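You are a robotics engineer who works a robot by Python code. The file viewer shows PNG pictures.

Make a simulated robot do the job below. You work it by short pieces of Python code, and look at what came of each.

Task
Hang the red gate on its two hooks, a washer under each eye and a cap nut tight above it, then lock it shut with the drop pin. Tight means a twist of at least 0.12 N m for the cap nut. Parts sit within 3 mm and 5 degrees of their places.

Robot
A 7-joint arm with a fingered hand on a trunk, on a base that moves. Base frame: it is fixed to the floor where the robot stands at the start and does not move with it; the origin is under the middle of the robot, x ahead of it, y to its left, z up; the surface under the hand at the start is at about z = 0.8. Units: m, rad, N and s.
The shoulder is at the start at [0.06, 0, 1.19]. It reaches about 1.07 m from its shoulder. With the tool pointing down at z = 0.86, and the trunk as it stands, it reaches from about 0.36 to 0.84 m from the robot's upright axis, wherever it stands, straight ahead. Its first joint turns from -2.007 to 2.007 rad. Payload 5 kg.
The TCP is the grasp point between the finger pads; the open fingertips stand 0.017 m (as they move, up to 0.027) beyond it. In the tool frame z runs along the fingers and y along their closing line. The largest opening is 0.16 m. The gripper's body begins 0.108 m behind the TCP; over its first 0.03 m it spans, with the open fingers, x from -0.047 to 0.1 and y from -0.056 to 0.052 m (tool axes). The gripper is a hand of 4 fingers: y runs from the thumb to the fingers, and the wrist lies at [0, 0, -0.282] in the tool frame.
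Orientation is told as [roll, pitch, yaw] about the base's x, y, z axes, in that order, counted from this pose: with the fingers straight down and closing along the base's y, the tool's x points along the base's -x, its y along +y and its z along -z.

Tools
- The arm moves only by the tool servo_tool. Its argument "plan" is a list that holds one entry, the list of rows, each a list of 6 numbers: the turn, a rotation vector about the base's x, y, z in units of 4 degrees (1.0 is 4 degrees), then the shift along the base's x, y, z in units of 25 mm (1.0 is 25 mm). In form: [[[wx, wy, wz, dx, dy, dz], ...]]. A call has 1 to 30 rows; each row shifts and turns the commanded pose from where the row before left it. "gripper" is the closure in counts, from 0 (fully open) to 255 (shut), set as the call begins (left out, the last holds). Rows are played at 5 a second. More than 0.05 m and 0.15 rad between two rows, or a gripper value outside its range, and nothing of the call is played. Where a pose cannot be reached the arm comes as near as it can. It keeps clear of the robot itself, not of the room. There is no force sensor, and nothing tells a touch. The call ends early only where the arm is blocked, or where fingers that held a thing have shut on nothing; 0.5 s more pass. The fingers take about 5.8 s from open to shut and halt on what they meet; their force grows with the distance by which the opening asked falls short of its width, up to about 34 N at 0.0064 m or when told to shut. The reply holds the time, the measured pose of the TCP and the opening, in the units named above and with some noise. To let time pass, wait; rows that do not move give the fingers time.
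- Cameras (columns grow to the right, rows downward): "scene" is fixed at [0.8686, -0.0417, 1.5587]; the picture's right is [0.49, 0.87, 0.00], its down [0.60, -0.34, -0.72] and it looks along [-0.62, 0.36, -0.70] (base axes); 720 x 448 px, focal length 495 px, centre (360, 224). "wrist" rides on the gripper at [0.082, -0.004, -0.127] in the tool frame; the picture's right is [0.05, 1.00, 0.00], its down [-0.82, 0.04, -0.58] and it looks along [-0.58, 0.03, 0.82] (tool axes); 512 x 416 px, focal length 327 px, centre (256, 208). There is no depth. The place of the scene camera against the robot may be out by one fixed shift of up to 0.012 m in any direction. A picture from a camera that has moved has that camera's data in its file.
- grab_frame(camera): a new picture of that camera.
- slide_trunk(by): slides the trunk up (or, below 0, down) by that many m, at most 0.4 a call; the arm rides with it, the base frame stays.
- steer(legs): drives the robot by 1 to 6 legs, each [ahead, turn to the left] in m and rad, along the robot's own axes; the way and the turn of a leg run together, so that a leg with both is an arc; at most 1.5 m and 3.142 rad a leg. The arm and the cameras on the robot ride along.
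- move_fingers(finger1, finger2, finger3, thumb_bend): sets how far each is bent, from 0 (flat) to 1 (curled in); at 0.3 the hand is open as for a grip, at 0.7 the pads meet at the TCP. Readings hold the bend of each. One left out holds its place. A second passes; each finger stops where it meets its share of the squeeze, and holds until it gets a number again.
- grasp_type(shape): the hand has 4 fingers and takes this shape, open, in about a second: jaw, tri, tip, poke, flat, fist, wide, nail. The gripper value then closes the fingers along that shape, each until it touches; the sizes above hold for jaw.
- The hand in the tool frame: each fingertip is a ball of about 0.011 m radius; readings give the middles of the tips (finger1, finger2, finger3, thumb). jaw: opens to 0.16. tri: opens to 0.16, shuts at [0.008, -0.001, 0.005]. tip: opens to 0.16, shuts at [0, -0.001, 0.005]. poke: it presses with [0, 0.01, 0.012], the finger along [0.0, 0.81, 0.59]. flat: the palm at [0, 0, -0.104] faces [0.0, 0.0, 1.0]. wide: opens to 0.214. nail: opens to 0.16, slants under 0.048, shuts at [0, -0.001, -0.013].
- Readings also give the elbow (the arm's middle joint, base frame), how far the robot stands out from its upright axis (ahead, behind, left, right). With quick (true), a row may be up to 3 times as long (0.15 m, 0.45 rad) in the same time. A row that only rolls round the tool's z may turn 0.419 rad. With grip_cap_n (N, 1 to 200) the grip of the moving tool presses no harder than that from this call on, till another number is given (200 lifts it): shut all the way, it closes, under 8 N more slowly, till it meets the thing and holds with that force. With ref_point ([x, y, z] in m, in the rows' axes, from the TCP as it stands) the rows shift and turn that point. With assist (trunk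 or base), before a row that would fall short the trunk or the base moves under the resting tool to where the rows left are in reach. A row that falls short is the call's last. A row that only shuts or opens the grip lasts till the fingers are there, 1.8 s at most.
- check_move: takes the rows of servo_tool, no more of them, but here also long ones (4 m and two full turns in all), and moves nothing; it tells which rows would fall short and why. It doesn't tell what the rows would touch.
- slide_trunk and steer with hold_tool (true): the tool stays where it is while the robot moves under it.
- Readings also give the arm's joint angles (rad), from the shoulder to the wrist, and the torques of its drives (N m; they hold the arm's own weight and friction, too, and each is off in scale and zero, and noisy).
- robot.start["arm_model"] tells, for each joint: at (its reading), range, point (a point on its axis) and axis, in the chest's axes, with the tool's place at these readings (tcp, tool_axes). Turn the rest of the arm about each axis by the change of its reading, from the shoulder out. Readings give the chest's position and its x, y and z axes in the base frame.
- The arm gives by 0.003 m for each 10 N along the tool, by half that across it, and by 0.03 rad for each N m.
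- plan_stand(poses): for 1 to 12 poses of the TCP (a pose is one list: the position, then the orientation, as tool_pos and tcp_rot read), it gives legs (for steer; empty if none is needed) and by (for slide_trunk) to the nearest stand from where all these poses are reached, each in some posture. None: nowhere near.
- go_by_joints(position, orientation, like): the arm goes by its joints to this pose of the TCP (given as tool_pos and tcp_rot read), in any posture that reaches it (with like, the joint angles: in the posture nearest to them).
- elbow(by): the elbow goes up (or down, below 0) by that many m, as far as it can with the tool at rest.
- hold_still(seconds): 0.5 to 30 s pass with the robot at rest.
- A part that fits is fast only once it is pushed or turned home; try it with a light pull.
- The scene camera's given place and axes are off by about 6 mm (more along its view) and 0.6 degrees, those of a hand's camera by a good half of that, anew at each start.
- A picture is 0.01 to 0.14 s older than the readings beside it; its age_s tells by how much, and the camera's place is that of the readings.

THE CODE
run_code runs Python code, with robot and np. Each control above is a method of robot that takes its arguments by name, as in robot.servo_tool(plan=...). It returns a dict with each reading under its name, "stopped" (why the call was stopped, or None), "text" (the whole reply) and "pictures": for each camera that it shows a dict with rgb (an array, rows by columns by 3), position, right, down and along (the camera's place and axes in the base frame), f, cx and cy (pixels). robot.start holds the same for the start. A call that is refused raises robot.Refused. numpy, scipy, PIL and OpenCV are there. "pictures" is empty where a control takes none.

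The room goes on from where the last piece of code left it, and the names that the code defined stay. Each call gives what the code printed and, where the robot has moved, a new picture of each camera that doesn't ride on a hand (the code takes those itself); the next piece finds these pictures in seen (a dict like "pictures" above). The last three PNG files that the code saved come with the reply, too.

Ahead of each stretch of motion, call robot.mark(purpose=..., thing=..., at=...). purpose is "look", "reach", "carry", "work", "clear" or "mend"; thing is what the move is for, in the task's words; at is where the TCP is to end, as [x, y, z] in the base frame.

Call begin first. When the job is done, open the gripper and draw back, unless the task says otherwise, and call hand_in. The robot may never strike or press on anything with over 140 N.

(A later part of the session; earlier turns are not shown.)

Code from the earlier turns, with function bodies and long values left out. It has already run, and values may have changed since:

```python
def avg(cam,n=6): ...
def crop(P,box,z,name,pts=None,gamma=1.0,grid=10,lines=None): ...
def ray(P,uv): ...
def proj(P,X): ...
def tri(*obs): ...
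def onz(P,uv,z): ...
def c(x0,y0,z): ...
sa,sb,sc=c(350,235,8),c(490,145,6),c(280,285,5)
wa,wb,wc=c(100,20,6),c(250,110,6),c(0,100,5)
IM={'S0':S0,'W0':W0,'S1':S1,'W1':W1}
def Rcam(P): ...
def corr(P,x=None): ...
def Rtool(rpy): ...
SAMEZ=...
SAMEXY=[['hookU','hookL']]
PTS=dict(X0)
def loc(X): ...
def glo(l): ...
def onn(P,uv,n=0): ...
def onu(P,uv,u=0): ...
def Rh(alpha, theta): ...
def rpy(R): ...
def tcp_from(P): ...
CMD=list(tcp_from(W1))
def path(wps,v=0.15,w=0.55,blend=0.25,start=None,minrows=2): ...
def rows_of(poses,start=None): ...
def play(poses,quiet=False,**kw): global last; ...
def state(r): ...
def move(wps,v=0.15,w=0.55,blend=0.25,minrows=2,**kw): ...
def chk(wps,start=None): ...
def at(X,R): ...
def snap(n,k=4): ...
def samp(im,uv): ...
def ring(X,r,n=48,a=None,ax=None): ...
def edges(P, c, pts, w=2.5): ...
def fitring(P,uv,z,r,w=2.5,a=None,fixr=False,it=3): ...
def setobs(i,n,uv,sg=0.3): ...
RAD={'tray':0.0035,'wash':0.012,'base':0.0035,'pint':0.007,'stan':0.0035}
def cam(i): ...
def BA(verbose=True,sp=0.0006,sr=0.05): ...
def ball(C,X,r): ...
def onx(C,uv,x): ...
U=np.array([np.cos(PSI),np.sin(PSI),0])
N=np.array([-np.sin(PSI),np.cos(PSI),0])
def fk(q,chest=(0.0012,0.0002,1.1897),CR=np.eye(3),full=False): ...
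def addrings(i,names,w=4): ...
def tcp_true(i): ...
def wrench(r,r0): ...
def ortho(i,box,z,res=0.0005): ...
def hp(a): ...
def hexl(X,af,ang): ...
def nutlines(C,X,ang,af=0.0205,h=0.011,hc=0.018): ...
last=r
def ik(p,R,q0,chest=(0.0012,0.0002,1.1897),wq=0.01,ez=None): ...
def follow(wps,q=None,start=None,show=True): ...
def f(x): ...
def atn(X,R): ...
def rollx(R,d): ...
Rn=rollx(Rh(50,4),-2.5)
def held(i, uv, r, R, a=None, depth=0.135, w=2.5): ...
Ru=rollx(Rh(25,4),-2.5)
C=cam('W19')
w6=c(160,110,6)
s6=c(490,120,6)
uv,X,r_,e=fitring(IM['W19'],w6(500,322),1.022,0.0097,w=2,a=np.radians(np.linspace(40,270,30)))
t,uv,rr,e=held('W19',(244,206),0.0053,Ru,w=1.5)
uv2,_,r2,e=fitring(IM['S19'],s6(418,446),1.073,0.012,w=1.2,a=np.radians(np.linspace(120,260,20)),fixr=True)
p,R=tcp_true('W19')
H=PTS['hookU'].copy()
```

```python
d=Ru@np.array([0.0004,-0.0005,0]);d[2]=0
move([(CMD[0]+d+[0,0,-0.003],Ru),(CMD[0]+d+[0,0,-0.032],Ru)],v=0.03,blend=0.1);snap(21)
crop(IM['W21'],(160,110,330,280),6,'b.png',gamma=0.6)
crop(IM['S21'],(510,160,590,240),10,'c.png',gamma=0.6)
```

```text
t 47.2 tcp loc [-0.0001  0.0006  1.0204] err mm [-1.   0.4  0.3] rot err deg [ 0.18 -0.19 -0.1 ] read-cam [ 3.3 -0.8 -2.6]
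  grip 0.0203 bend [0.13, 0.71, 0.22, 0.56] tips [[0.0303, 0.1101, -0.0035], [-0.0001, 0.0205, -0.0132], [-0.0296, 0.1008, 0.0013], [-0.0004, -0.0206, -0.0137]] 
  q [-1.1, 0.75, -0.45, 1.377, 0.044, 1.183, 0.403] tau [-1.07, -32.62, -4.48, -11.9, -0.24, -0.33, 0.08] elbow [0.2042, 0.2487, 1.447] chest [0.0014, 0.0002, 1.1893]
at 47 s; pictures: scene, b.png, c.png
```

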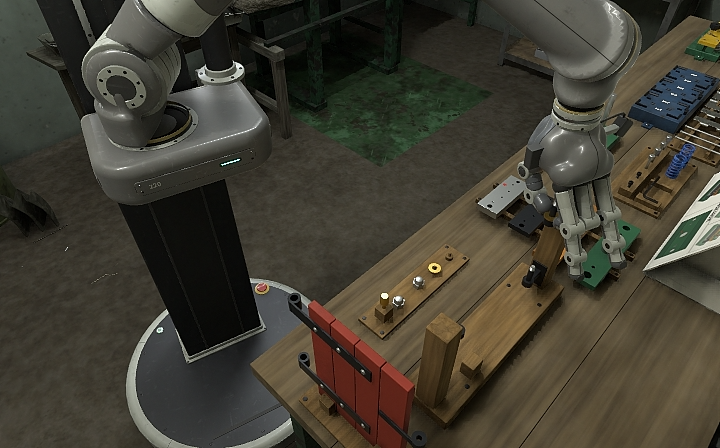

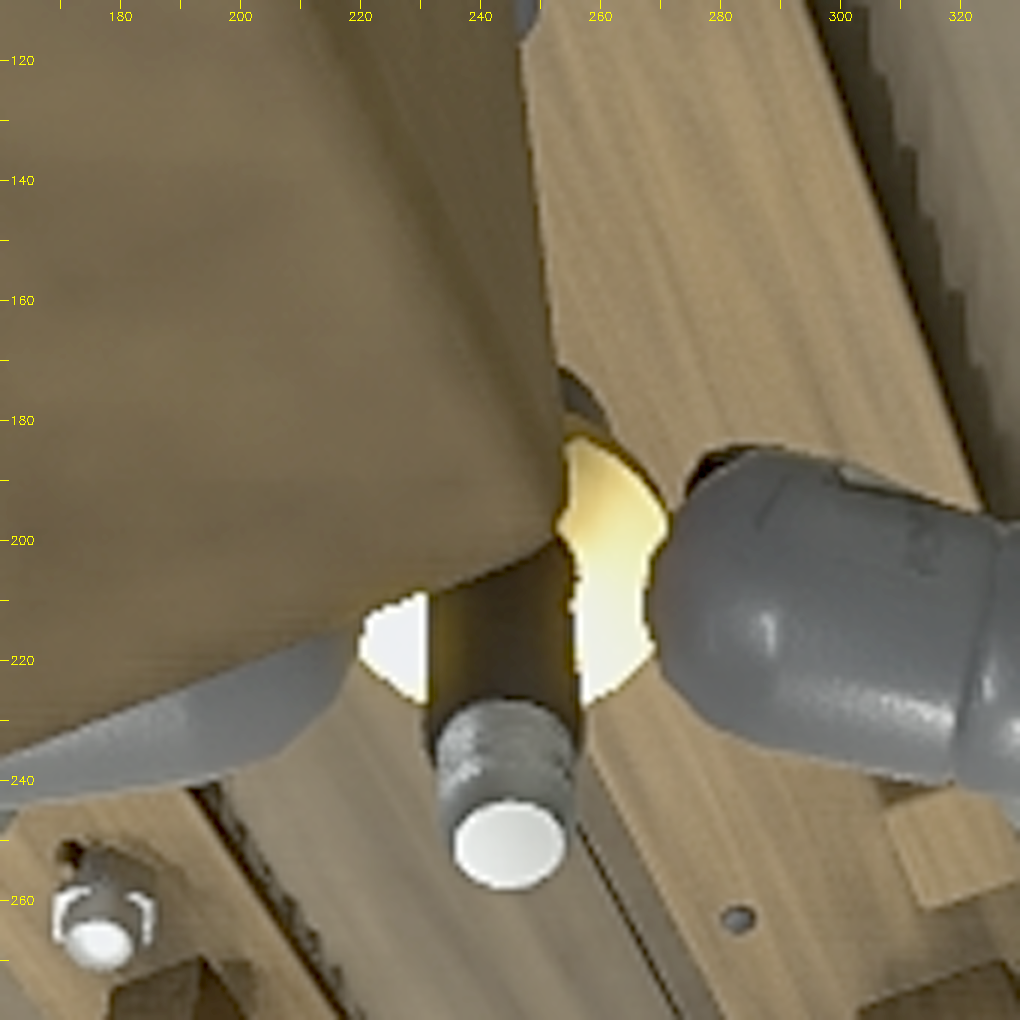

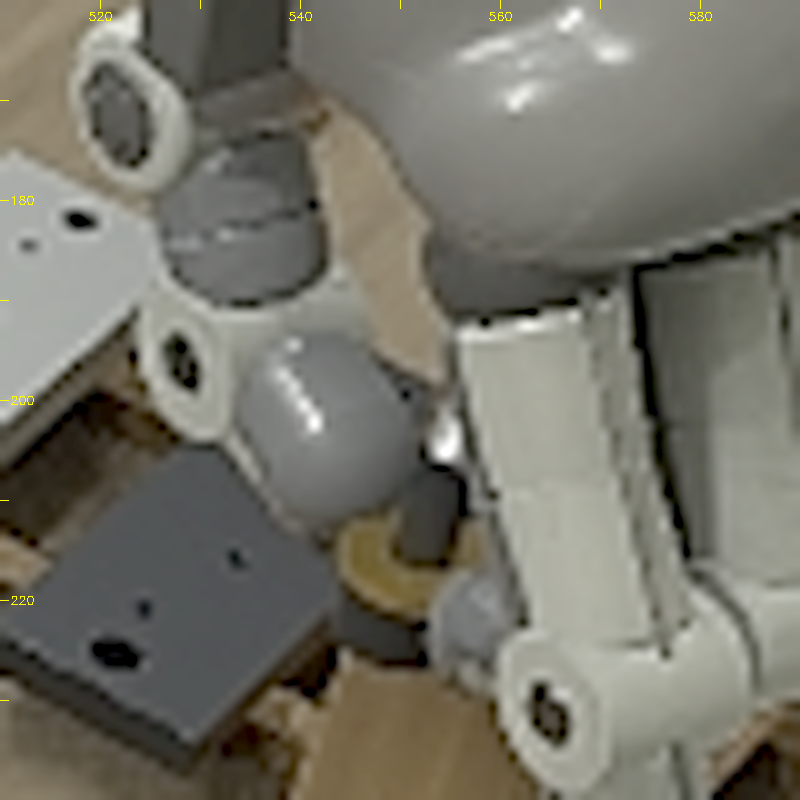

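```python
addrings('W21',['baseS2'],w=2);setobs('W21','hookU',w6(510,845),0.3);setobs('W21','postH3',w6(560,540),2)
addrings('W20',['baseS2','pintop'],w=2);setobs('W20','hookU',w6(497,551),0.3);setobs('W20','postH3',w6(530,135),1)
BA(['hookU','collU'],sp=0.001);H=PTS['hookU'].copy();H[2]=0
TIPN=np.array([0,0,-0.0134])
Rw=Rh(12,52);Rl=Rh(25,52)
OFF=np.array([0.0007,0.0001,0.0004])
seq=[atn(glo([0,0,1.0275])+OFF,Rw),atn(glo([0,0,1.085]),Rw),atn(glo([0.05,-0.02,1.085]),Rl),atn(glo([0.05,-0.02,0.935]),Rl),atn(glo([0,0,0.93]),Rl),atn(glo([0,0,0.88]),Rl)]
chk(seq);follow(seq)
robot.mark(purpose='reach',thing='washer',at=[float(v) for v in seq[0][0]])
q=(CMD[0]+[0,0,-0.002],Ru)
play([q,q,q]+path(seq[:1],start=q,w=0.5),gripper=198);snap(22)
p,R=tcp_from(IM['W22'])
crop(IM['W22'],(0,0,512,416),2,'a.png',gamma=0.6,grid=20,pts=proj(cam('W22'),list(PTS.values())))
crop(IM['W22'],(160,110,330,280),6,'b.png',gamma=0.6,lines=[proj(cam('W22'),ring(p+R@TIPN,0.0122))])
```

```text
W21 baseS2 [-1.1  0.7] 4.11 0.1
W20 baseS2 [ 0.2 -0.3] 4.08 0.1
W20 pintop [ 0.  -0.2] 6.26 0.12
cost 42.09323858182252 n 215
S [ 0.0018 -0.0045  0.009  -0.0054 -0.0158 -0.0071] [0.0024 0.0022 0.002  0.0023 0.0025 0.0023]
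W [0.0044 0.0015 0.0053 0.0025 0.003  0.0073] [0.0004 0.0004 0.0008 0.0015 0.0017 0.0026]
{'W0': [-0.4, 0.4, 0.0], 'W10': [0.0, -0.8, -0.2], 'W11': [-0.1, -0.4, 0.5], 'W12': [0.5, 0.3, -0.1], 'W13': [-0.2, -0.3, -0.3], 'W14': [-1.3, 0.9, 0.3], 'W15': [0.2, 0.3, -0.4], 'W16': [-0.1, -0.9, 0.2], 'W19': [0.4, -0.1, 0.5], 'W2': [0.8, -0.1, -0.3], 'W20': [-1.0, -1.0, -0.3], 'W21': [0.8, 1.0, -0.2], 'W3': [0.4, 1.3, 0.8], 'W4': [0.1, -0.1, -0.7], 'W5': [1.0, -0.9, 0.4], 'W7': [-0.9, -1.6, -0.4], 'W8': [-0.8, 0.7, 0.0], 'W9': [0.4, 1.0, 0.1]}
collU [0.516  0.4855 1.0261] [ 0.0002 -0.      1.0261] [0.5 0.6 1. ] {'W19': (0.4, -0.2), 'S0': (0.5, -0.7), 'W0': (-0.2, 1.0)}
hookU [0.5162 0.4855 1.0607] [0.0002 0.0002 1.0607] [0.5 0.6 0.8] {'S0': (-0.1, -0.4), 'W0': (-0.2, -0.3), 'W19': (0.2, 0.6), 'W21': (-0.1, -0.0), 'W20': (-0.2, -0.0)}
every row is in reach
fingertips at the last pose, as now bent (base frame): [[0.629, 0.495, 0.896], [0.536, 0.482, 0.878], [0.614, 0.464, 0.845], [0.495, 0.487, 0.879]]
[-0.0102  0.0029  1.0197] [-0.38  0.67  0.19  1.8   1.08  0.84 -0.85] err 0.0 elbow [0.31 0.11 1.47]
[-0.0103  0.0022  1.0768] [-0.45  0.56  0.09  1.79  1.    0.93 -0.74] err 0.0 elbow [0.27 0.11 1.5 ]
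[ 0.0404 -0.0155  1.0768] [-0.44  0.42  0.05  2.03  1.3   0.79 -0.83] err 0.0 elbow [0.24 0.09 1.53]
[ 0.0404 -0.0155  0.9268] [-0.47  0.74  0.02  2.01  1.65  0.84 -1.32] err 0.0 elbow [0.32 0.13 1.45]
[-0.0096  0.0045  0.9218] [-0.56  0.79  0.02  1.91  1.7   0.78 -1.24] err 0.0 elbow [0.32 0.16 1.43]
[-0.0096  0.0045  0.8718] [-0.57  0.9   0.    1.87  1.77  0.82 -1.36] err 0.0 elbow [0.34 0.18 1.4 ]
t 50.7 tcp loc [-0.0106  0.0018  1.0186] err mm [-1.1  0.  -1. ] rot err deg [-0.09 -0.12 -0.09] read-cam [ 0.4 -1.6 -0.4]
  grip 0.0359 bend [0.01, 0.66, 0.02, 0.51] tips [[0.0307, 0.1249, -0.0155], [0.0002, 0.0282, -0.0121], [-0.0297, 0.122, -0.0128], [0.0, -0.0308, -0.0141]] 
  q [-0.34, 0.67, 0.234, 1.799, 1.058, 0.812, -0.829] tau [-1.1, -28.49, 2.87, -10.3, 0.64, 1.18, -0.02] elbow [0.3134, 0.101, 1.4693] chest [0.0012, 0.0004, 1.1893]
at 51 s; pictures: scene, a.png, b.png
```

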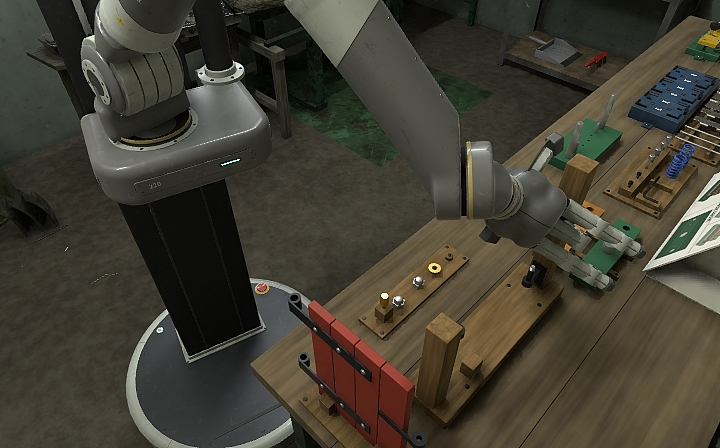

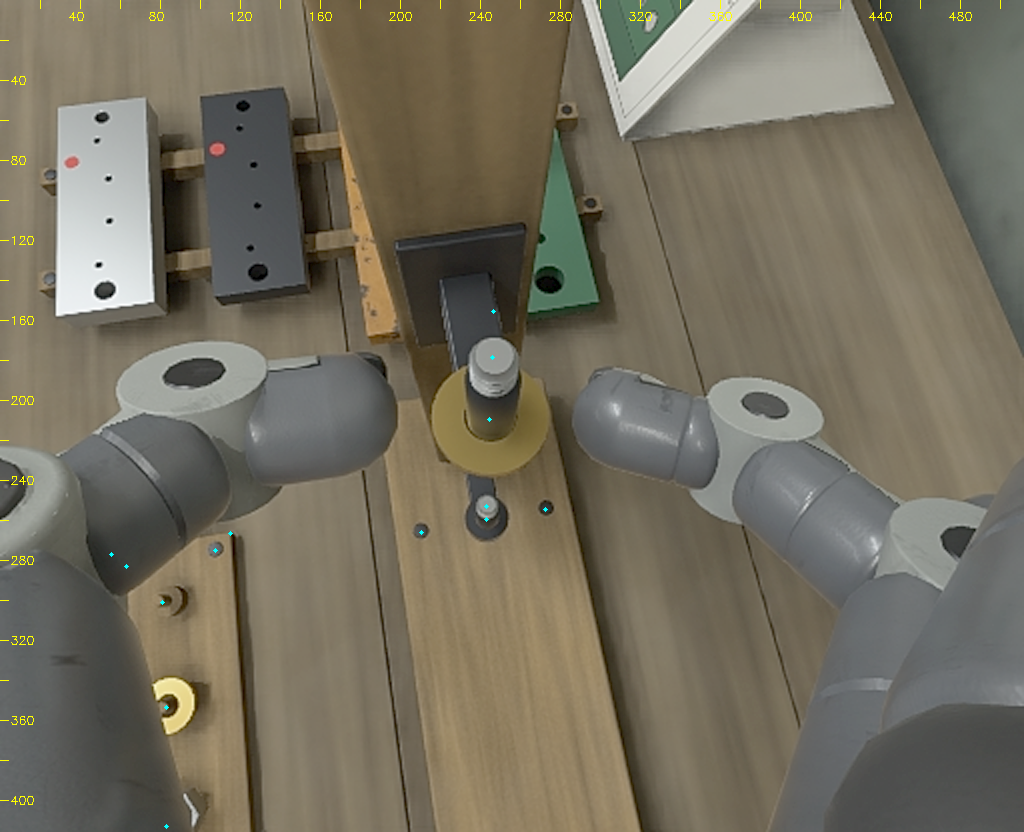

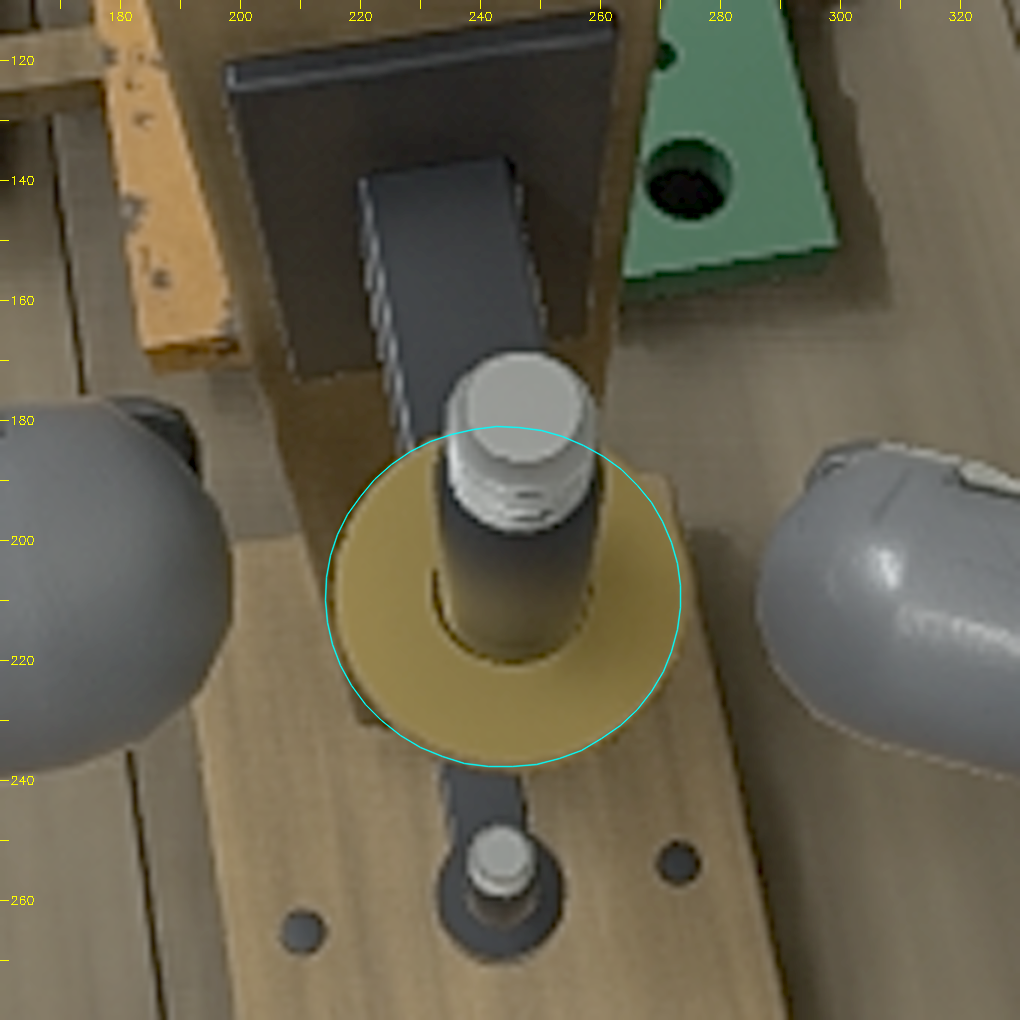

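```python
RAD['hook']=0.0031
addrings('W22',['baseS1','baseS3','trayS2','hookU','hookL'],w=1.5)
uv,X,r_,e=fitring(IM['W22'],w6(501,895),0.874,0.0095,w=1.5,a=np.radians(np.linspace(-130,130,30)));print(uv,r_,e);setobs('W22','collL',uv,0.3)
BA(['hook','coll'],sp=0.001);H=PTS['hookU'].copy();H[2]=0
t,uv,rr,e=held('W22',(245,210),0.0121,Rw,a=np.radians(np.linspace(-110,100,30)));print(t,uv,rr,e)
p,R=tcp_true('W22');print('washer',loc(p+R@t),'pinch',loc(p+R@TIPN),'true-cmd',p-CMD[0])
d=R@(t-TIPN)+[0,0,-0.0012];print(d)
if np.linalg.norm(d)<0.004:
    q=(CMD[0]+d,Rw)
    play([q]*6,gripper=255,grip_cap_n=5);snap(23)
    crop(IM['W23'],(160,110,330,280),5,'a.png',gamma=0.6)
    if last['grip_width']>0.019:
        robot.mark(purpose='carry',thing='washer',at=[float(v) for v in seq[-1][0]])
        move([(CMD[0]+[0,0,0.028],Rw)],v=0.04);snap(24)
        crop(IM['W24'],(160,110,330,280),5,'b.png',gamma=0.6)
```

```text
W22 baseS1 [ 0.1 -0.5] 3.89 0.11
W22 baseS3 [ 0.5 -0.3] 3.9 0.09
W22 trayS2 [ 0.5 -0.2] 4.02 0.09
W22 hookU [ 1.1 -0.8] 3.07 0.2
W22 hookL [0.2 0.7] 4.12 0.15
[243.4668 259.287 ] 0.009489599617902519 0.20471479811988602
cost 47.114371931016905 n 227
S [ 0.0018 -0.0046  0.009  -0.0057 -0.0158 -0.0074] [0.0017 0.0019 0.0019 0.0021 0.0018 0.0016]
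W [0.0043 0.0016 0.0053 0.003  0.0031 0.0072] [0.0004 0.0004 0.0007 0.0011 0.001  0.0015]
{'W0': [-0.2, 0.4, 0.1], 'W10': [0.0, -0.8, -0.2], 'W11': [-0.1, -0.4, 0.5], 'W12': [0.5, 0.3, -0.1], 'W13': [-0.2, -0.2, -0.3], 'W14': [-1.3, 0.9, 0.2], 'W15': [0.3, 0.4, -0.5], 'W16': [-0.0, -0.8, 0.2], 'W19': [0.4, -0.1, 0.6], 'W2': [0.8, -0.1, -0.3], 'W20': [-1.0, -1.1, -0.2], 'W21': [0.8, 0.8, -0.1], 'W22': [-0.3, -0.2, -0.0], 'W3': [0.4, 1.3, 0.8], 'W4': [0.1, -0.0, -0.7], 'W5': [1.1, -0.9, 0.4], 'W7': [-0.9, -1.5, -0.4], 'W8': [-0.8, 0.7, -0.0], 'W9': [0.4, 1.0, 0.1]}
collL [0.5161 0.4854 0.8751] [ 0.0001 -0.0001  0.8751] [0.5 0.5 1.2] {'W2': (-0.2, 0.2), 'S0': (-0.3, -0.5), 'W0': (-0.1, 0.4), 'W22': (-0.1, 0.2)}
collU [0.516  0.4853 1.026 ] [ 0.0001 -0.0002  1.026 ] [0.5 0.5 0.9] {'W19': (0.4, -0.2), 'S0': (0.4, -0.6), 'W0': (-0.3, 1.0)}
hookL [0.5161 0.4853 0.9111] [ 0.0001 -0.0002  0.9111] [0.5 0.5 1. ] {'S0': (-0.3, 0.3), 'W0': (-0.2, -0.1), 'W2': (-0.4, 0.9), 'W22': (0.2, -0.6)}
hookU [0.5162 0.4854 1.0608] [ 0.0001 -0.      1.0608] [0.5 0.5 0.7] {'S0': (-0.1, -0.4), 'W0': (-0.2, -0.3), 'W19': (0.2, 0.7), 'W21': (-0.1, -0.0), 'W20': (-0.1, 0.0), 'W22': (-0.0, 0.0)}
[ 0.001   0.0006 -0.0145] [245.4021 208.2011] 0.0122705681090498 0.303674807231493
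washer [ 0.0002 -0.0002  1.0283] pinch [-0.0002 -0.0007  1.0268] true-cmd [-0.0014 -0.0002 -0.0011]
[ 0.0006 -0.0002  0.0003]
t 53.2 tcp loc [-0.0104  0.0033  1.0191] err mm [-0.3  0.4 -0.8] rot err deg [-0.1  -0.04 -0.09] read-cam [-0.1 -1.  -0.8]
  grip 0.0188 bend [0.23, 0.71, 0.17, 0.55] tips [[0.0304, 0.1005, 0.0021], [-0.0001, 0.0181, -0.0125], [-0.03, 0.1058, -0.0006], [-0.0002, -0.0236, -0.0136]] 
  q [-0.34, 0.672, 0.232, 1.794, 1.054, 0.815, -0.826] tau [-1.53, -28.82, 2.81, -9.81, 0.55, 1.32, -0.07] elbow [0.3151, 0.0991, 1.4688] chest [0.0015, 0.0004, 1.1893]
at 53 s; pictures: scene, a.png
```

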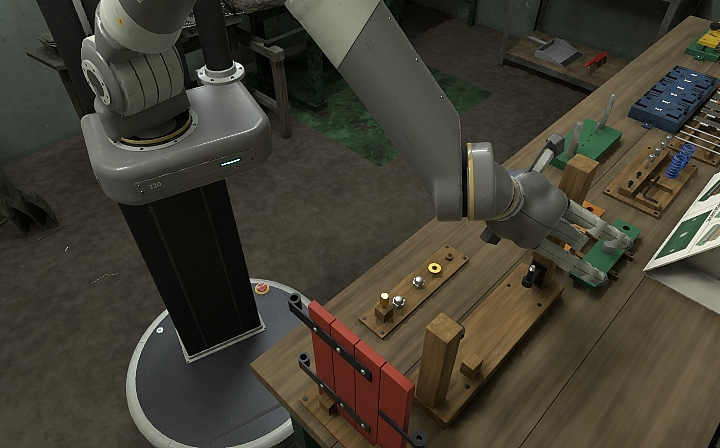

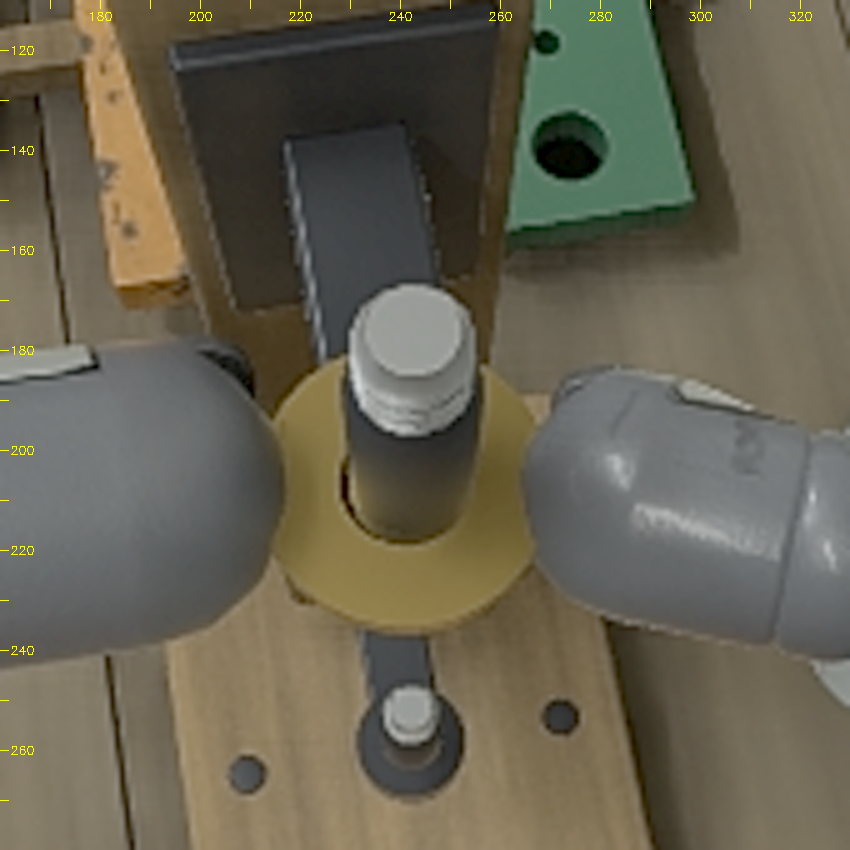

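```python
robot.mark(purpose='carry',thing='washer',at=[float(v) for v in seq[-1][0]])
move([(CMD[0]+[0,0,0.026]+0.0003*Rw[:,1],Rw)],v=0.04);snap(24)
crop(IM['W24'],(160,110,330,280),5,'b.png',gamma=0.6)
print(held('W24',(241,207),0.0053,Rw,w=2))
```

```text
t 54.7 tcp loc [-0.0107  0.0022  1.0449] err mm [-1.7  0.4 -1. ] rot err deg [-0.21  0.01 -0.13] read-cam [ 0.3 -0.7  0.5]
  grip 0.0177 bend [0.23, 0.71, 0.23, 0.55] tips [[0.0304, 0.1005, 0.0021], [-0.0001, 0.0181, -0.0125], [-0.0301, 0.0998, 0.0012], [-0.0002, -0.0236, -0.0136]] 
  q [-0.349, 0.623, 0.223, 1.792, 1.009, 0.841, -0.764] tau [-0.87, -28.48, 1.89, -10.91, 0.73, 1.0, -0.07] elbow [0.2978, 0.0945, 1.4827] chest [0.0013, 0.0003, 1.1893]
(array([-0.0009, -0.0017, -0.0104]), array([240.0953, 206.1018]), np.float64(0.005192193817179395), np.float64(0.2724525665293679))
at 55 s; pictures: scene, b.png
```

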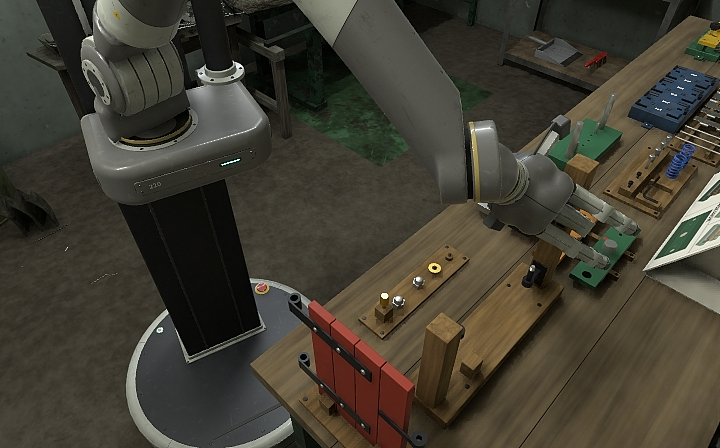

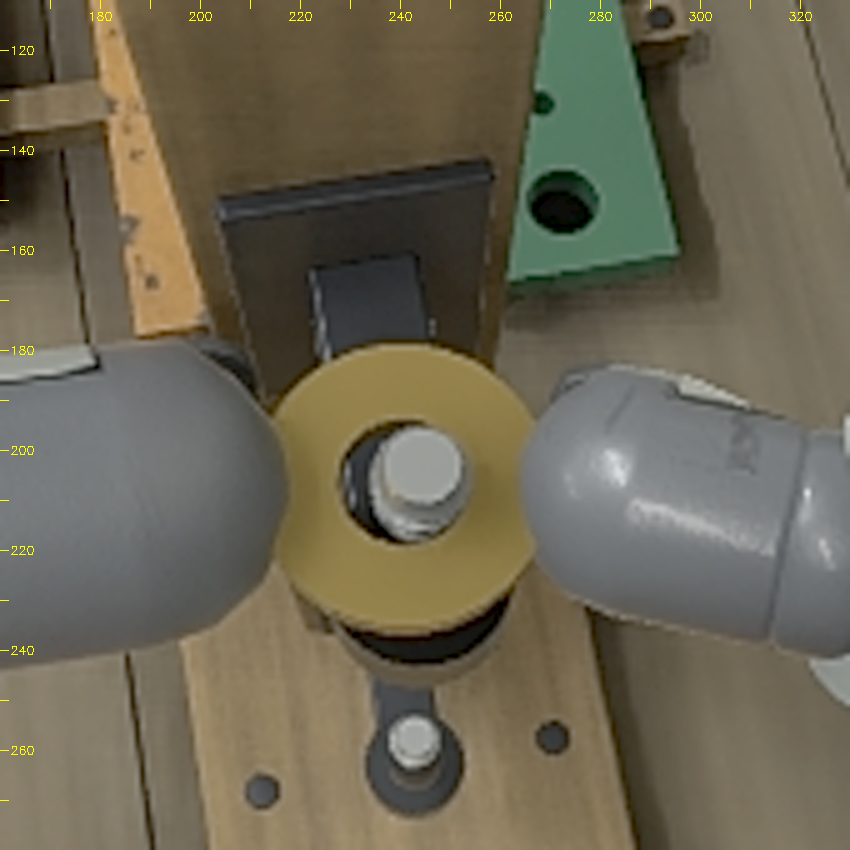

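```python
TW=np.array([0.0006,-0.0018,-0.0135])
def att(X,R,T): return (np.array(X)-R@T,R)
OFF=np.array([0.0012,0.0002,0.0008])
move([(CMD[0]+[0,0,0.028]+0.0006*Rw[:,1],Rw),att(glo([0.05,-0.015,1.08]),Rw,TW),att(glo([0.05,-0.02,0.93]),Rl,TW),att(glo([0,0,0.928])+OFF,Rl,TW),att(glo([0,0,0.918])+OFF,Rl,TW)],v=0.1,blend=0.15);snap(25)
crop(IM['W25'],(0,0,512,416),2,'a.png',gamma=0.6,grid=20,pts=proj(cam('W25'),list(PTS.values())))
crop(IM['W25'],(160,110,330,280),6,'b.png',gamma=0.6)
```

```text
t 58.5 tcp loc [-0.0081  0.0054  0.9085] err mm [-1.6 -0.8 -1.5] rot err deg [0.05 0.08 0.22] read-cam [2.5 0.2 0.5]
  grip 0.0177 bend [0.23, 0.71, 0.23, 0.55] tips [[0.0304, 0.1005, 0.0021], [-0.0001, 0.0181, -0.0125], [-0.0301, 0.0998, 0.0012], [-0.0002, -0.0236, -0.0136]] 
  q [-0.344, 0.85, 0.271, 1.887, 1.7, 0.616, -1.295] tau [-1.45, -29.82, 3.33, -8.62, 0.29, 1.38, -0.09] elbow [0.3535, 0.1181, 1.4145] chest [0.0014, 0.0003, 1.1898]
at 59 s; pictures: scene, a.png, b.png
```

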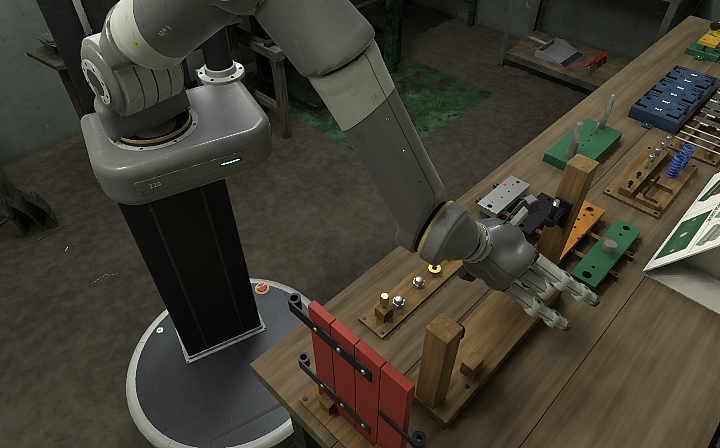

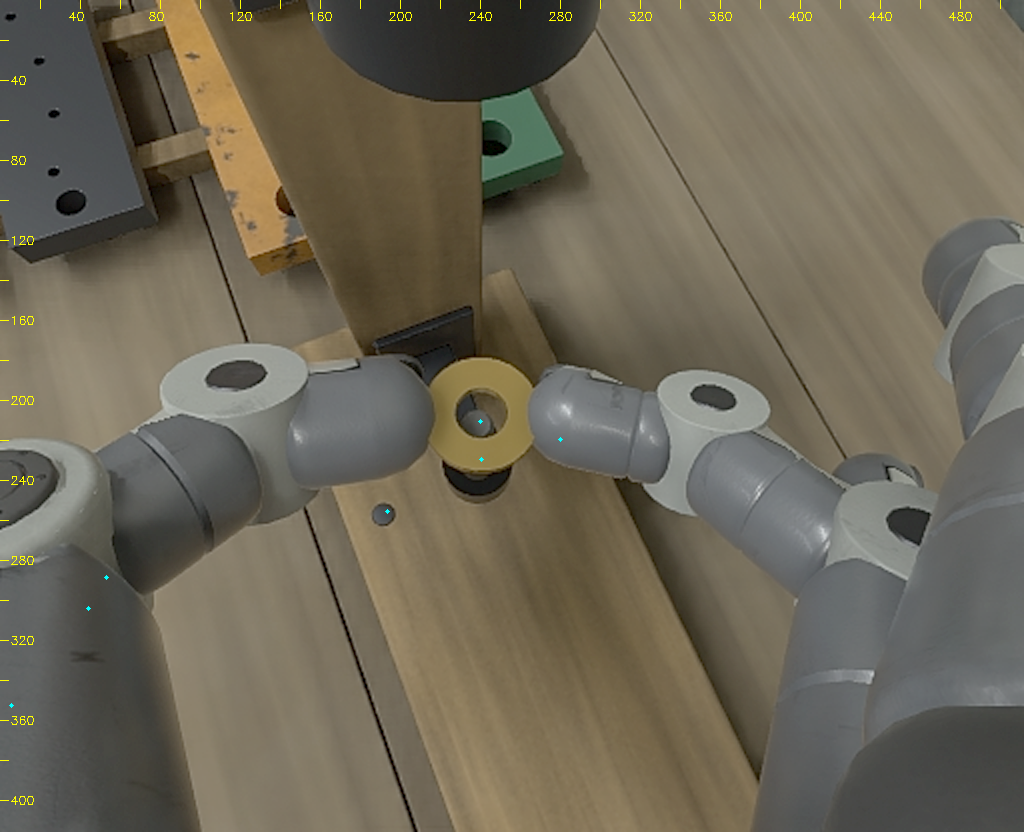

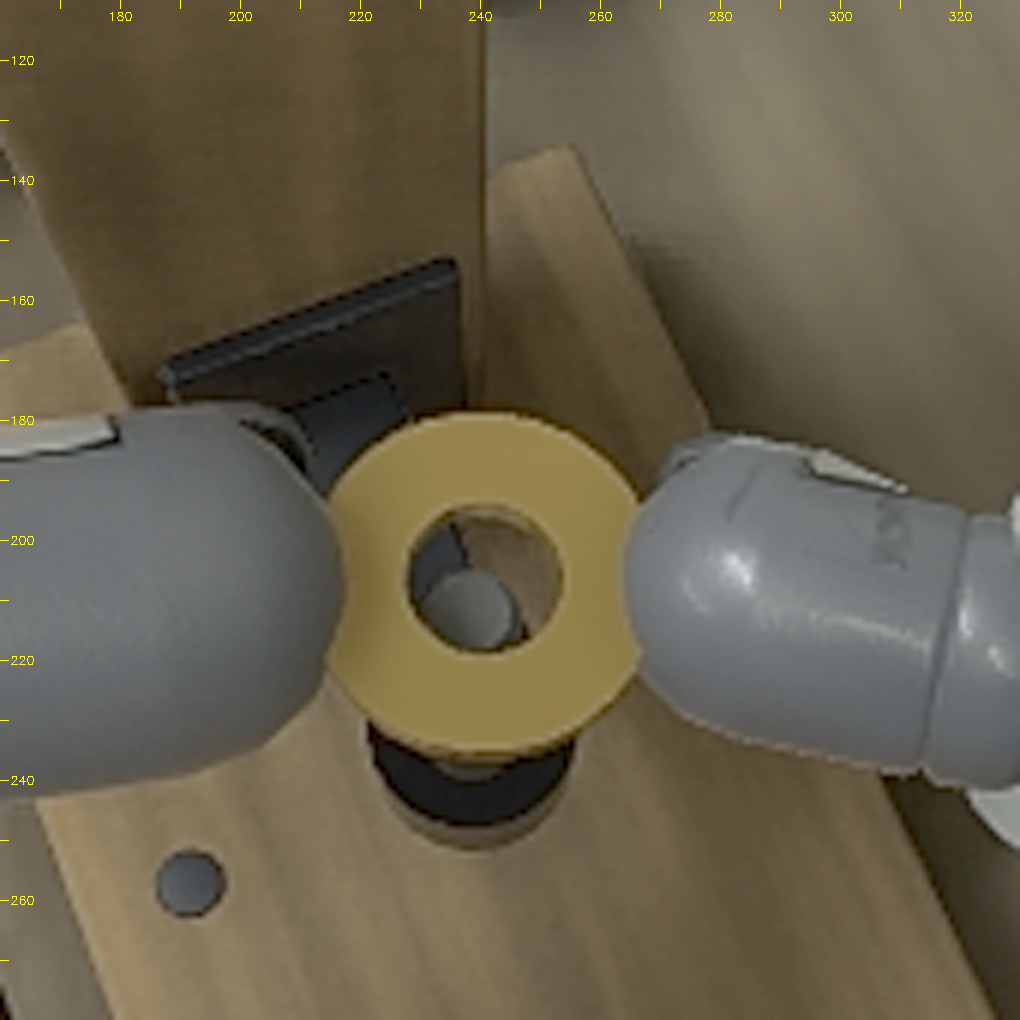

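```python
addrings('W25',['baseS1'],w=3);setobs('W25','hookL',w6(469,611),0.4);setobs('W22','hookL',w6(501,855),0.4)
BA(['hook','coll'],sp=0.001)
p,R=tcp_true('W25');o,dd=ray(cam('W25'),w6(485,580));Xw=o+dd*np.linalg.norm(p+R@TW-o);d=PTS['hookL']-Xw;print(d,p-CMD[0]);d[2]=0
d*=0.85
move([(CMD[0]+d+[0,0,-0.002],Rl),(CMD[0]+d+[0,0,-0.036],Rl)],v=0.03,blend=0.1);snap(26)
crop(IM['W26'],(160,110,330,280),6,'b.png',gamma=0.6)
```

```text
W25 baseS1 [-1.9  1.9] 3.93 0.09
cost 44.31834585085292 n 231
S [ 0.002  -0.0044  0.0095 -0.0053 -0.016  -0.0072] [0.0017 0.0019 0.0018 0.002  0.0018 0.0016]
W [0.0044 0.0015 0.0055 0.0024 0.003  0.0073] [0.0004 0.0004 0.0007 0.001  0.001  0.0015]
{'W0': [-0.4, 0.4, -0.0], 'W10': [-0.0, -0.8, -0.2], 'W11': [-0.1, -0.4, 0.6], 'W12': [0.5, 0.2, -0.1], 'W13': [-0.3, -0.3, -0.3], 'W14': [-1.3, 0.8, 0.3], 'W15': [0.2, 0.3, -0.4], 'W16': [-0.1, -1.0, 0.3], 'W19': [0.3, -0.1, 0.5], 'W2': [0.7, -0.1, -0.3], 'W20': [-1.1, -1.0, -0.3], 'W21': [0.7, 0.9, -0.2], 'W22': [-0.4, -0.4, 0.2], 'W25': [0.9, 0.9, -0.4], 'W3': [0.3, 1.3, 0.8], 'W4': [0.1, -0.1, -0.7], 'W5': [1.0, -0.9, 0.4], 'W7': [-0.9, -1.6, -0.3], 'W8': [-0.9, 0.6, 0.0], 'W9': [0.4, 1.0, 0.1]}
collL [0.516  0.4855 0.8747] [-0.0001 -0.0001  0.8747] [0.5 0.5 1.2] {'W2': (-0.3, 0.0), 'S0': (-0.3, -0.4), 'W0': (-0.1, 0.3), 'W22': (-0.0, -0.0)}
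collU [0.5159 0.4854 1.026 ] [-0.0001 -0.0002  1.026 ] [0.5 0.5 0.9] {'W19': (0.4, -0.2), 'S0': (0.5, -0.7), 'W0': (-0.2, 1.1)}
hookL [0.516  0.4855 0.9115] [-0.0001 -0.0001  0.9115] [0.5 0.5 0.9] {'S0': (-0.1, 0.1), 'W0': (-0.1, 0.0), 'W2': (0.1, 0.7), 'W25': (-0.1, 0.1), 'W22': (0.2, -0.1)}
hookU [0.5161 0.4855 1.0606] [-0.0001 -0.      1.0606] [0.5 0.5 0.7] {'S0': (-0.1, -0.4), 'W0': (-0.2, -0.3), 'W19': (0.2, 0.6), 'W21': (-0.1, -0.0), 'W20': (-0.1, -0.0), 'W22': (-0.0, -0.0)}
[-0.0013 -0.0005 -0.0055] [-0.0007  0.0001 -0.0019]
t 60.6 tcp loc [-0.0088  0.0058  0.8734] err mm [-0.4  0.4 -0.6] rot err deg [ 0.06  0.12 -0.28] read-cam [-0.2 -1.4 -0.3]
  grip 0.0177 bend [0.23, 0.72, 0.23, 0.55] tips [[0.0304, 0.1005, 0.0021], [-0.0001, 0.0179, -0.0114], [-0.0301, 0.0998, 0.0012], [-0.0001, -0.0247, -0.0141]] 
  q [-0.36, 0.923, 0.253, 1.866, 1.78, 0.641, -1.405] tau [-0.72, -30.55, 3.87, -7.29, -0.01, 1.48, -0.08] elbow [0.3683, 0.1261, 1.3899] chest [0.0015, 0.0003, 1.1898]
at 61 s; pictures: scene, b.png
```

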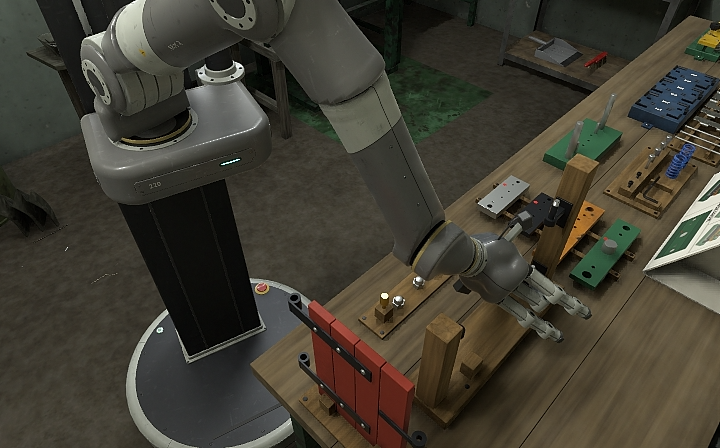

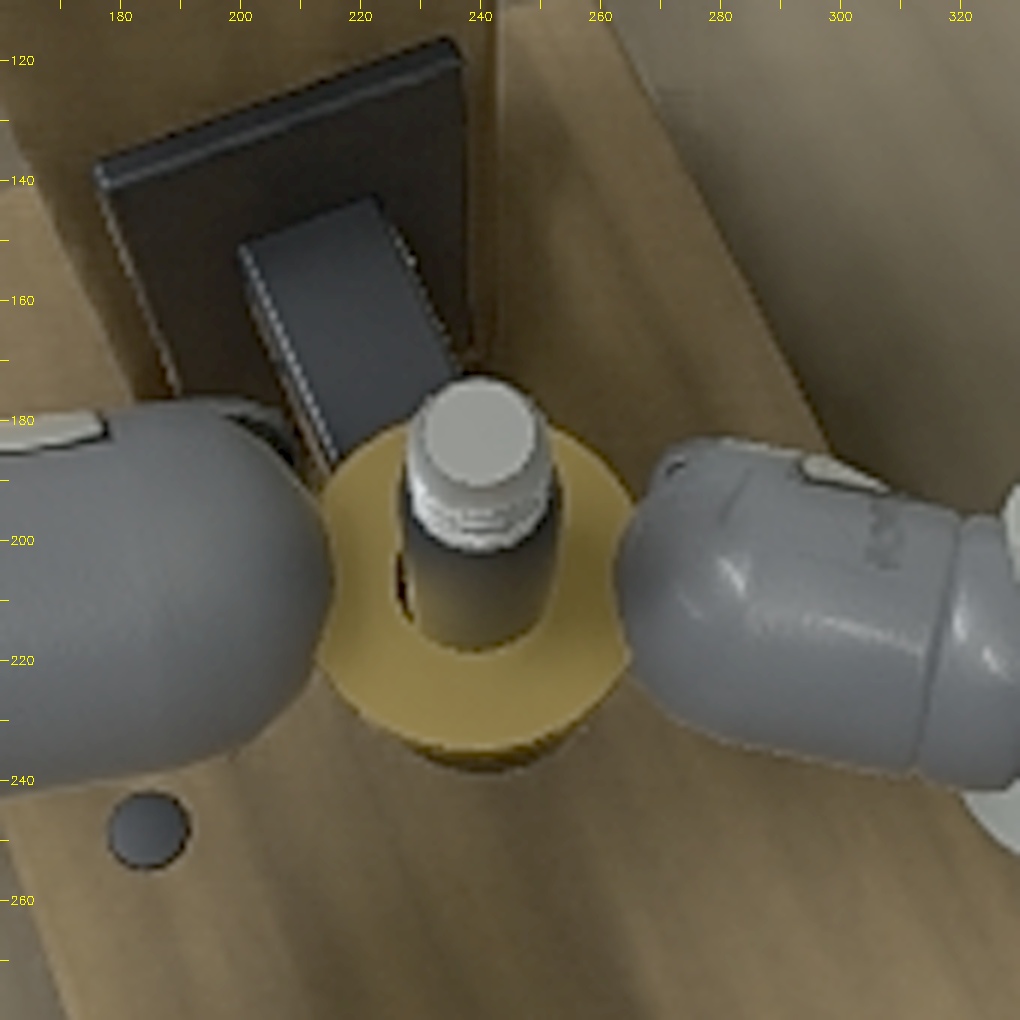

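```python
robot.mark(purpose='clear',thing='washer',at=[float(v) for v in glo([0.04,-0.02,0.90])])
q=(CMD[0]+[0,0,-0.002],Rl)
play([q,q,q]+path([atn(glo([0.03,-0.014,0.905]),Rl)],start=q,v=0.08),gripper=202);snap(27)
crop(IM['W27'],(140,60,350,280),4,'a.png',gamma=0.6)
XB=PTS['washB'].copy();OFF=np.array([0.0012,0.0008,0.0])
robot.mark(purpose='reach',thing='second washer',at=[float(v) for v in atn(XB,Rn)[0]])
move([atn(glo([0.055,-0.08,0.92]),Rh(35,42)),atn(XB+[0,0,0.06],rollx(Rh(50,8),-2.5)),atn(XB+[0,0,0.03]+OFF,Rn),atn(XB+[0,0,0.004]+OFF,Rn)],v=0.1,blend=0.2);snap(28)
addrings('W28',['trayS2','trayS1','washB'],w=4);BA(False,sp=0.001)
p,R=tcp_true('W28');print('true-cmd',p-CMD[0],'pinch-washer',p+R@TIPN-PTS['washB'])
crop(IM['W28'],(100,80,400,340),4,'b.png',gamma=0.6,lines=[proj(cam('W28'),ring(PTS['washB'],0.0122))])
```

```text
t 62.8 tcp loc [ 0.0209 -0.0107  0.897 ] err mm [-1.  -0.8  0.3] rot err deg [ 0.17  0.09 -0.29] read-cam [ 2.4  0.5 -1.3]
  grip 0.0329 bend [0.02, 0.67, 0.02, 0.52] tips [[0.0303, 0.1252, -0.0154], [0.0002, 0.0265, -0.0113], [-0.0294, 0.1243, -0.0151], [-0.0006, -0.0301, -0.0129]] 
  q [-0.311, 0.843, 0.246, 1.96, 1.733, 0.675, -1.405] tau [-0.47, -29.28, 3.35, -7.31, 0.07, 1.38, -0.06] elbow [0.3559, 0.1056, 1.4189] chest [0.0014, 0.0003, 1.1898]
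t 66.1 tcp loc [ 0.0493 -0.1577  0.809 ] err mm [-0.8  1.3 -1.6] rot err deg [ 0.09 -0.09 -0.19] read-cam [ 0.2 -1.4 -0.8]
  grip 0.0332 bend [0.02, 0.67, 0.02, 0.52] tips [[0.0303, 0.1252, -0.0154], [0.0002, 0.0265, -0.0113], [-0.0294, 0.1243, -0.0151], [-0.0007, -0.0301, -0.0145]] 
  q [-0.607, 0.813, 0.349, 1.979, 2.485, -0.475, -0.873] tau [-0.67, -27.78, 2.62, -5.73, -0.32, 0.1, 0.0] elbow [0.3048, 0.1885, 1.4295] chest [0.0014, 0.0004, 1.1898]
W28 trayS2 [-2.6 -3.6] 3.9 0.11
W28 trayS1 [-2.5 -2.6] 3.78 0.24
W28 washB [-1.5 -2.1] 12.07 0.11
cost 45.03133908411907 n 237
S [ 0.002  -0.0043  0.0096 -0.0054 -0.0159 -0.0072] [0.0017 0.0019 0.0018 0.002  0.0018 0.0016]
W [0.0044 0.0015 0.0057 0.0025 0.003  0.0073] [0.0004 0.0004 0.0007 0.001  0.001  0.0015]
{'W0': [-0.4, 0.4, -0.0], 'W10': [-0.0, -0.8, -0.2], 'W11': [-0.1, -0.4, 0.6], 'W12': [0.5, 0.3, -0.1], 'W13': [-0.3, -0.3, -0.3], 'W14': [-1.3, 0.9, 0.3], 'W15': [0.2, 0.5, -0.4], 'W16': [-0.0, -0.8, 0.3], 'W19': [0.3, 0.0, 0.5], 'W2': [0.7, -0.1, -0.3], 'W20': [-1.1, -0.9, -0.3], 'W21': [0.7, 1.0, -0.3], 'W22': [-0.4, -0.4, 0.2], 'W25': [0.9, 0.9, -0.4], 'W28': [-0.0, -1.1, -0.1], 'W3': [0.3, 1.3, 0.8], 'W4': [0.1, -0.1, -0.6], 'W5': [1.0, -0.9, 0.4], 'W7': [-0.9, -1.5, -0.3], 'W8': [-0.9, 0.7, 0.1], 'W9': [0.4, 1.0, 0.1]}
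true-cmd [-0.0008  0.0002 -0.0017] pinch-washer [0.0003 0.0009 0.0025]
at 66 s; pictures: scene, a.png, b.png
```

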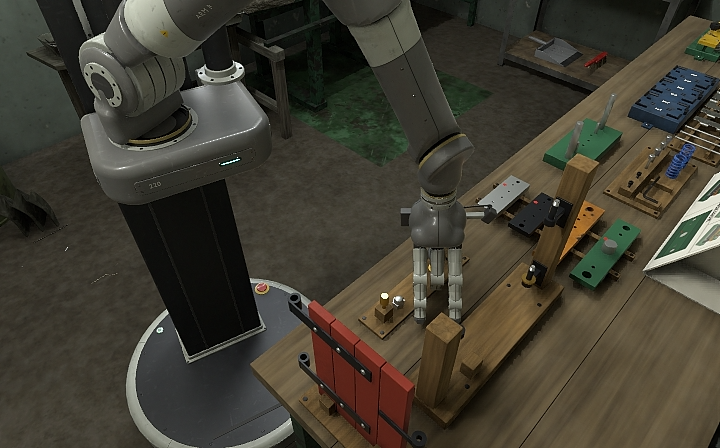

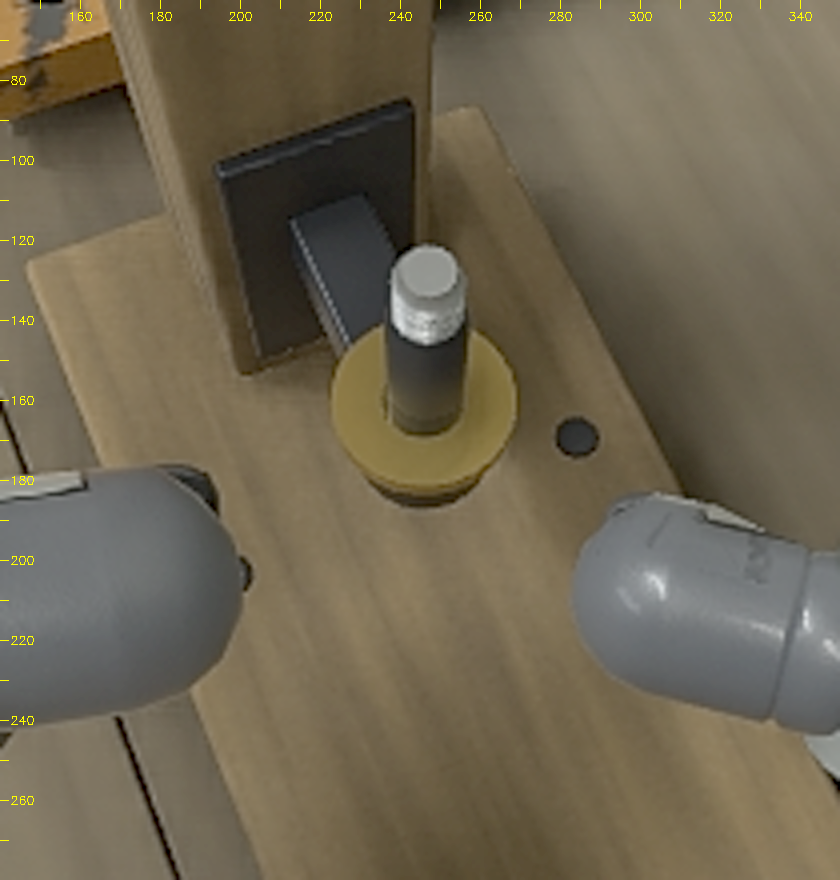

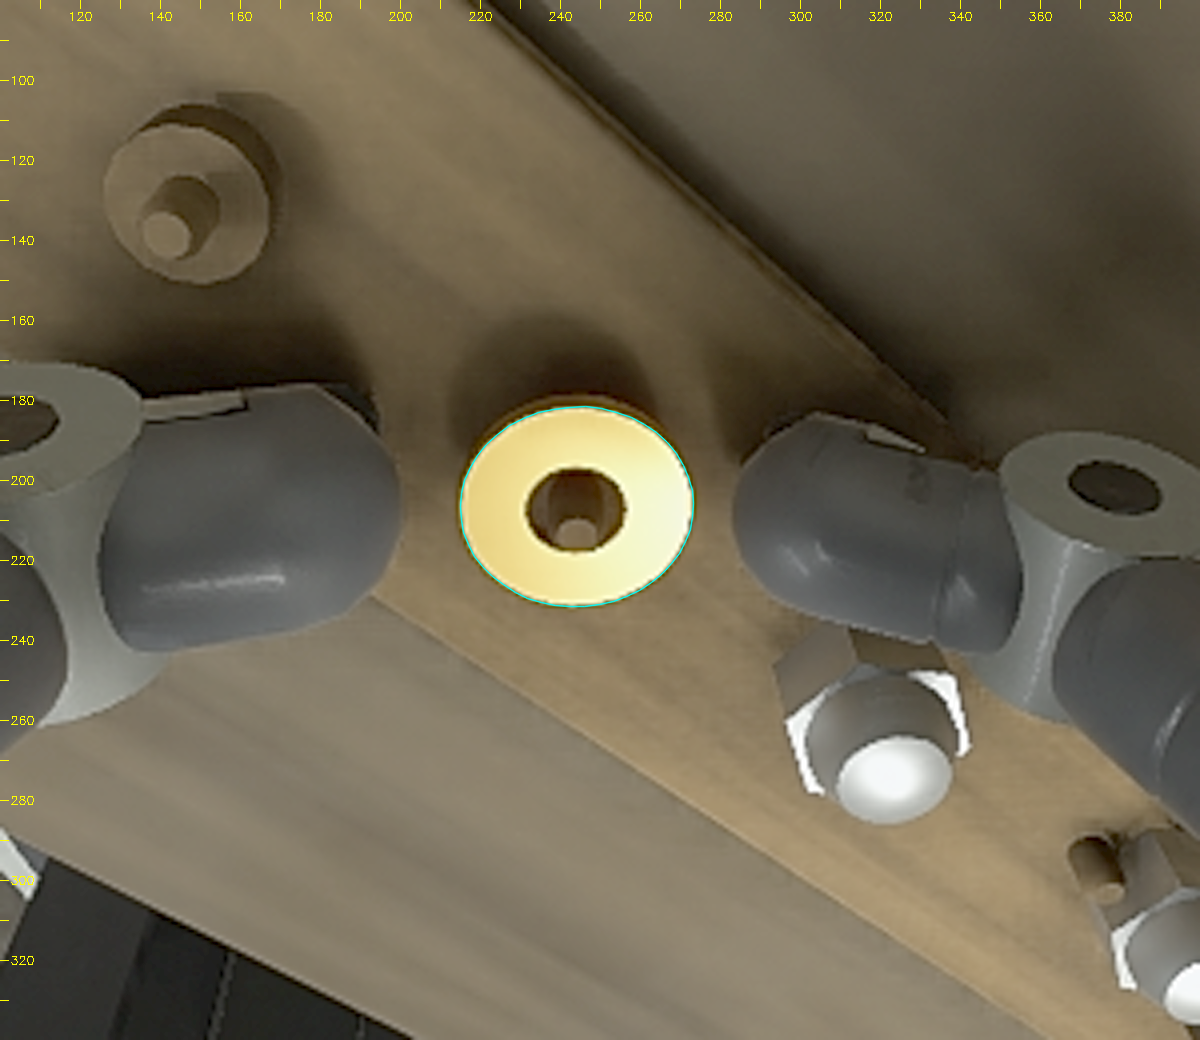

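```python
chk([atn(glo([0.04,-0.14,1.105]),rollx(Rh(45,4),-2.5)),atn(glo([0.0,0,1.10]),Ru),atn(glo([0,0,1.03]),Ru)])
q=(CMD[0]+[0,-0.0005,-0.0017],Rn)
play([q]*6,gripper=255,grip_cap_n=5)
robot.mark(purpose='carry',thing='second washer',at=[float(v) for v in atn(glo([0,0,1.03]),Ru)[0]])
if last['grip_width']>0.017 and not last['stopped']:
    move([(CMD[0]+[0,0,0.008],Rn)],v=0.03)
snap(29)
crop(IM['W29'],(140,130,350,290),5,'b.png',gamma=0.7)
```

```text
every row is in reach
fingertips at the last pose, as now bent (base frame): [[0.644, 0.496, 1.038], [0.543, 0.481, 1.029], [0.634, 0.437, 1.034], [0.487, 0.489, 1.028]]
t 67.7 tcp loc [ 0.0495 -0.1586  0.8079] err mm [-1.7  1.3 -1.1] rot err deg [ 0.14 -0.07 -0.19] read-cam [ 2.5 -1.  -1. ]
  grip 0.0193 bend [0.16, 0.71, 0.16, 0.55] tips [[0.0304, 0.1087, -0.0034], [-0.0002, 0.0185, -0.0116], [-0.029, 0.1089, -0.0027], [0.0001, -0.0235, -0.0138]] 
  q [-0.611, 0.815, 0.346, 1.979, 2.482, -0.471, -0.871] tau [-1.09, -27.81, 2.72, -6.47, -0.19, 0.06, 0.01] elbow [0.3048, 0.1863, 1.4289] chest [0.0013, 0.0003, 1.1898]
t 68.7 tcp loc [ 0.051  -0.1569  0.8164] err mm [ 0.4  0.4 -0.6] rot err deg [ 0.09 -0.19 -0.15] read-cam [-0.6 -1.4 -1.3]
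  grip 0.0186 bend [0.22, 0.71, 0.22, 0.55] tips [[0.0305, 0.1009, 0.0023], [-0.0002, 0.0185, -0.0116], [-0.0303, 0.1007, 0.0014], [0.0001, -0.0235, -0.0138]] 
  q [-0.595, 0.798, 0.361, 1.986, 2.494, -0.487, -0.876] tau [-0.75, -27.22, 3.1, -6.37, -0.21, -0.03, -0.02] elbow [0.3016, 0.1814, 1.4333] chest [0.0012, 0.0003, 1.1898]
at 69 s; pictures: scene, b.png
```

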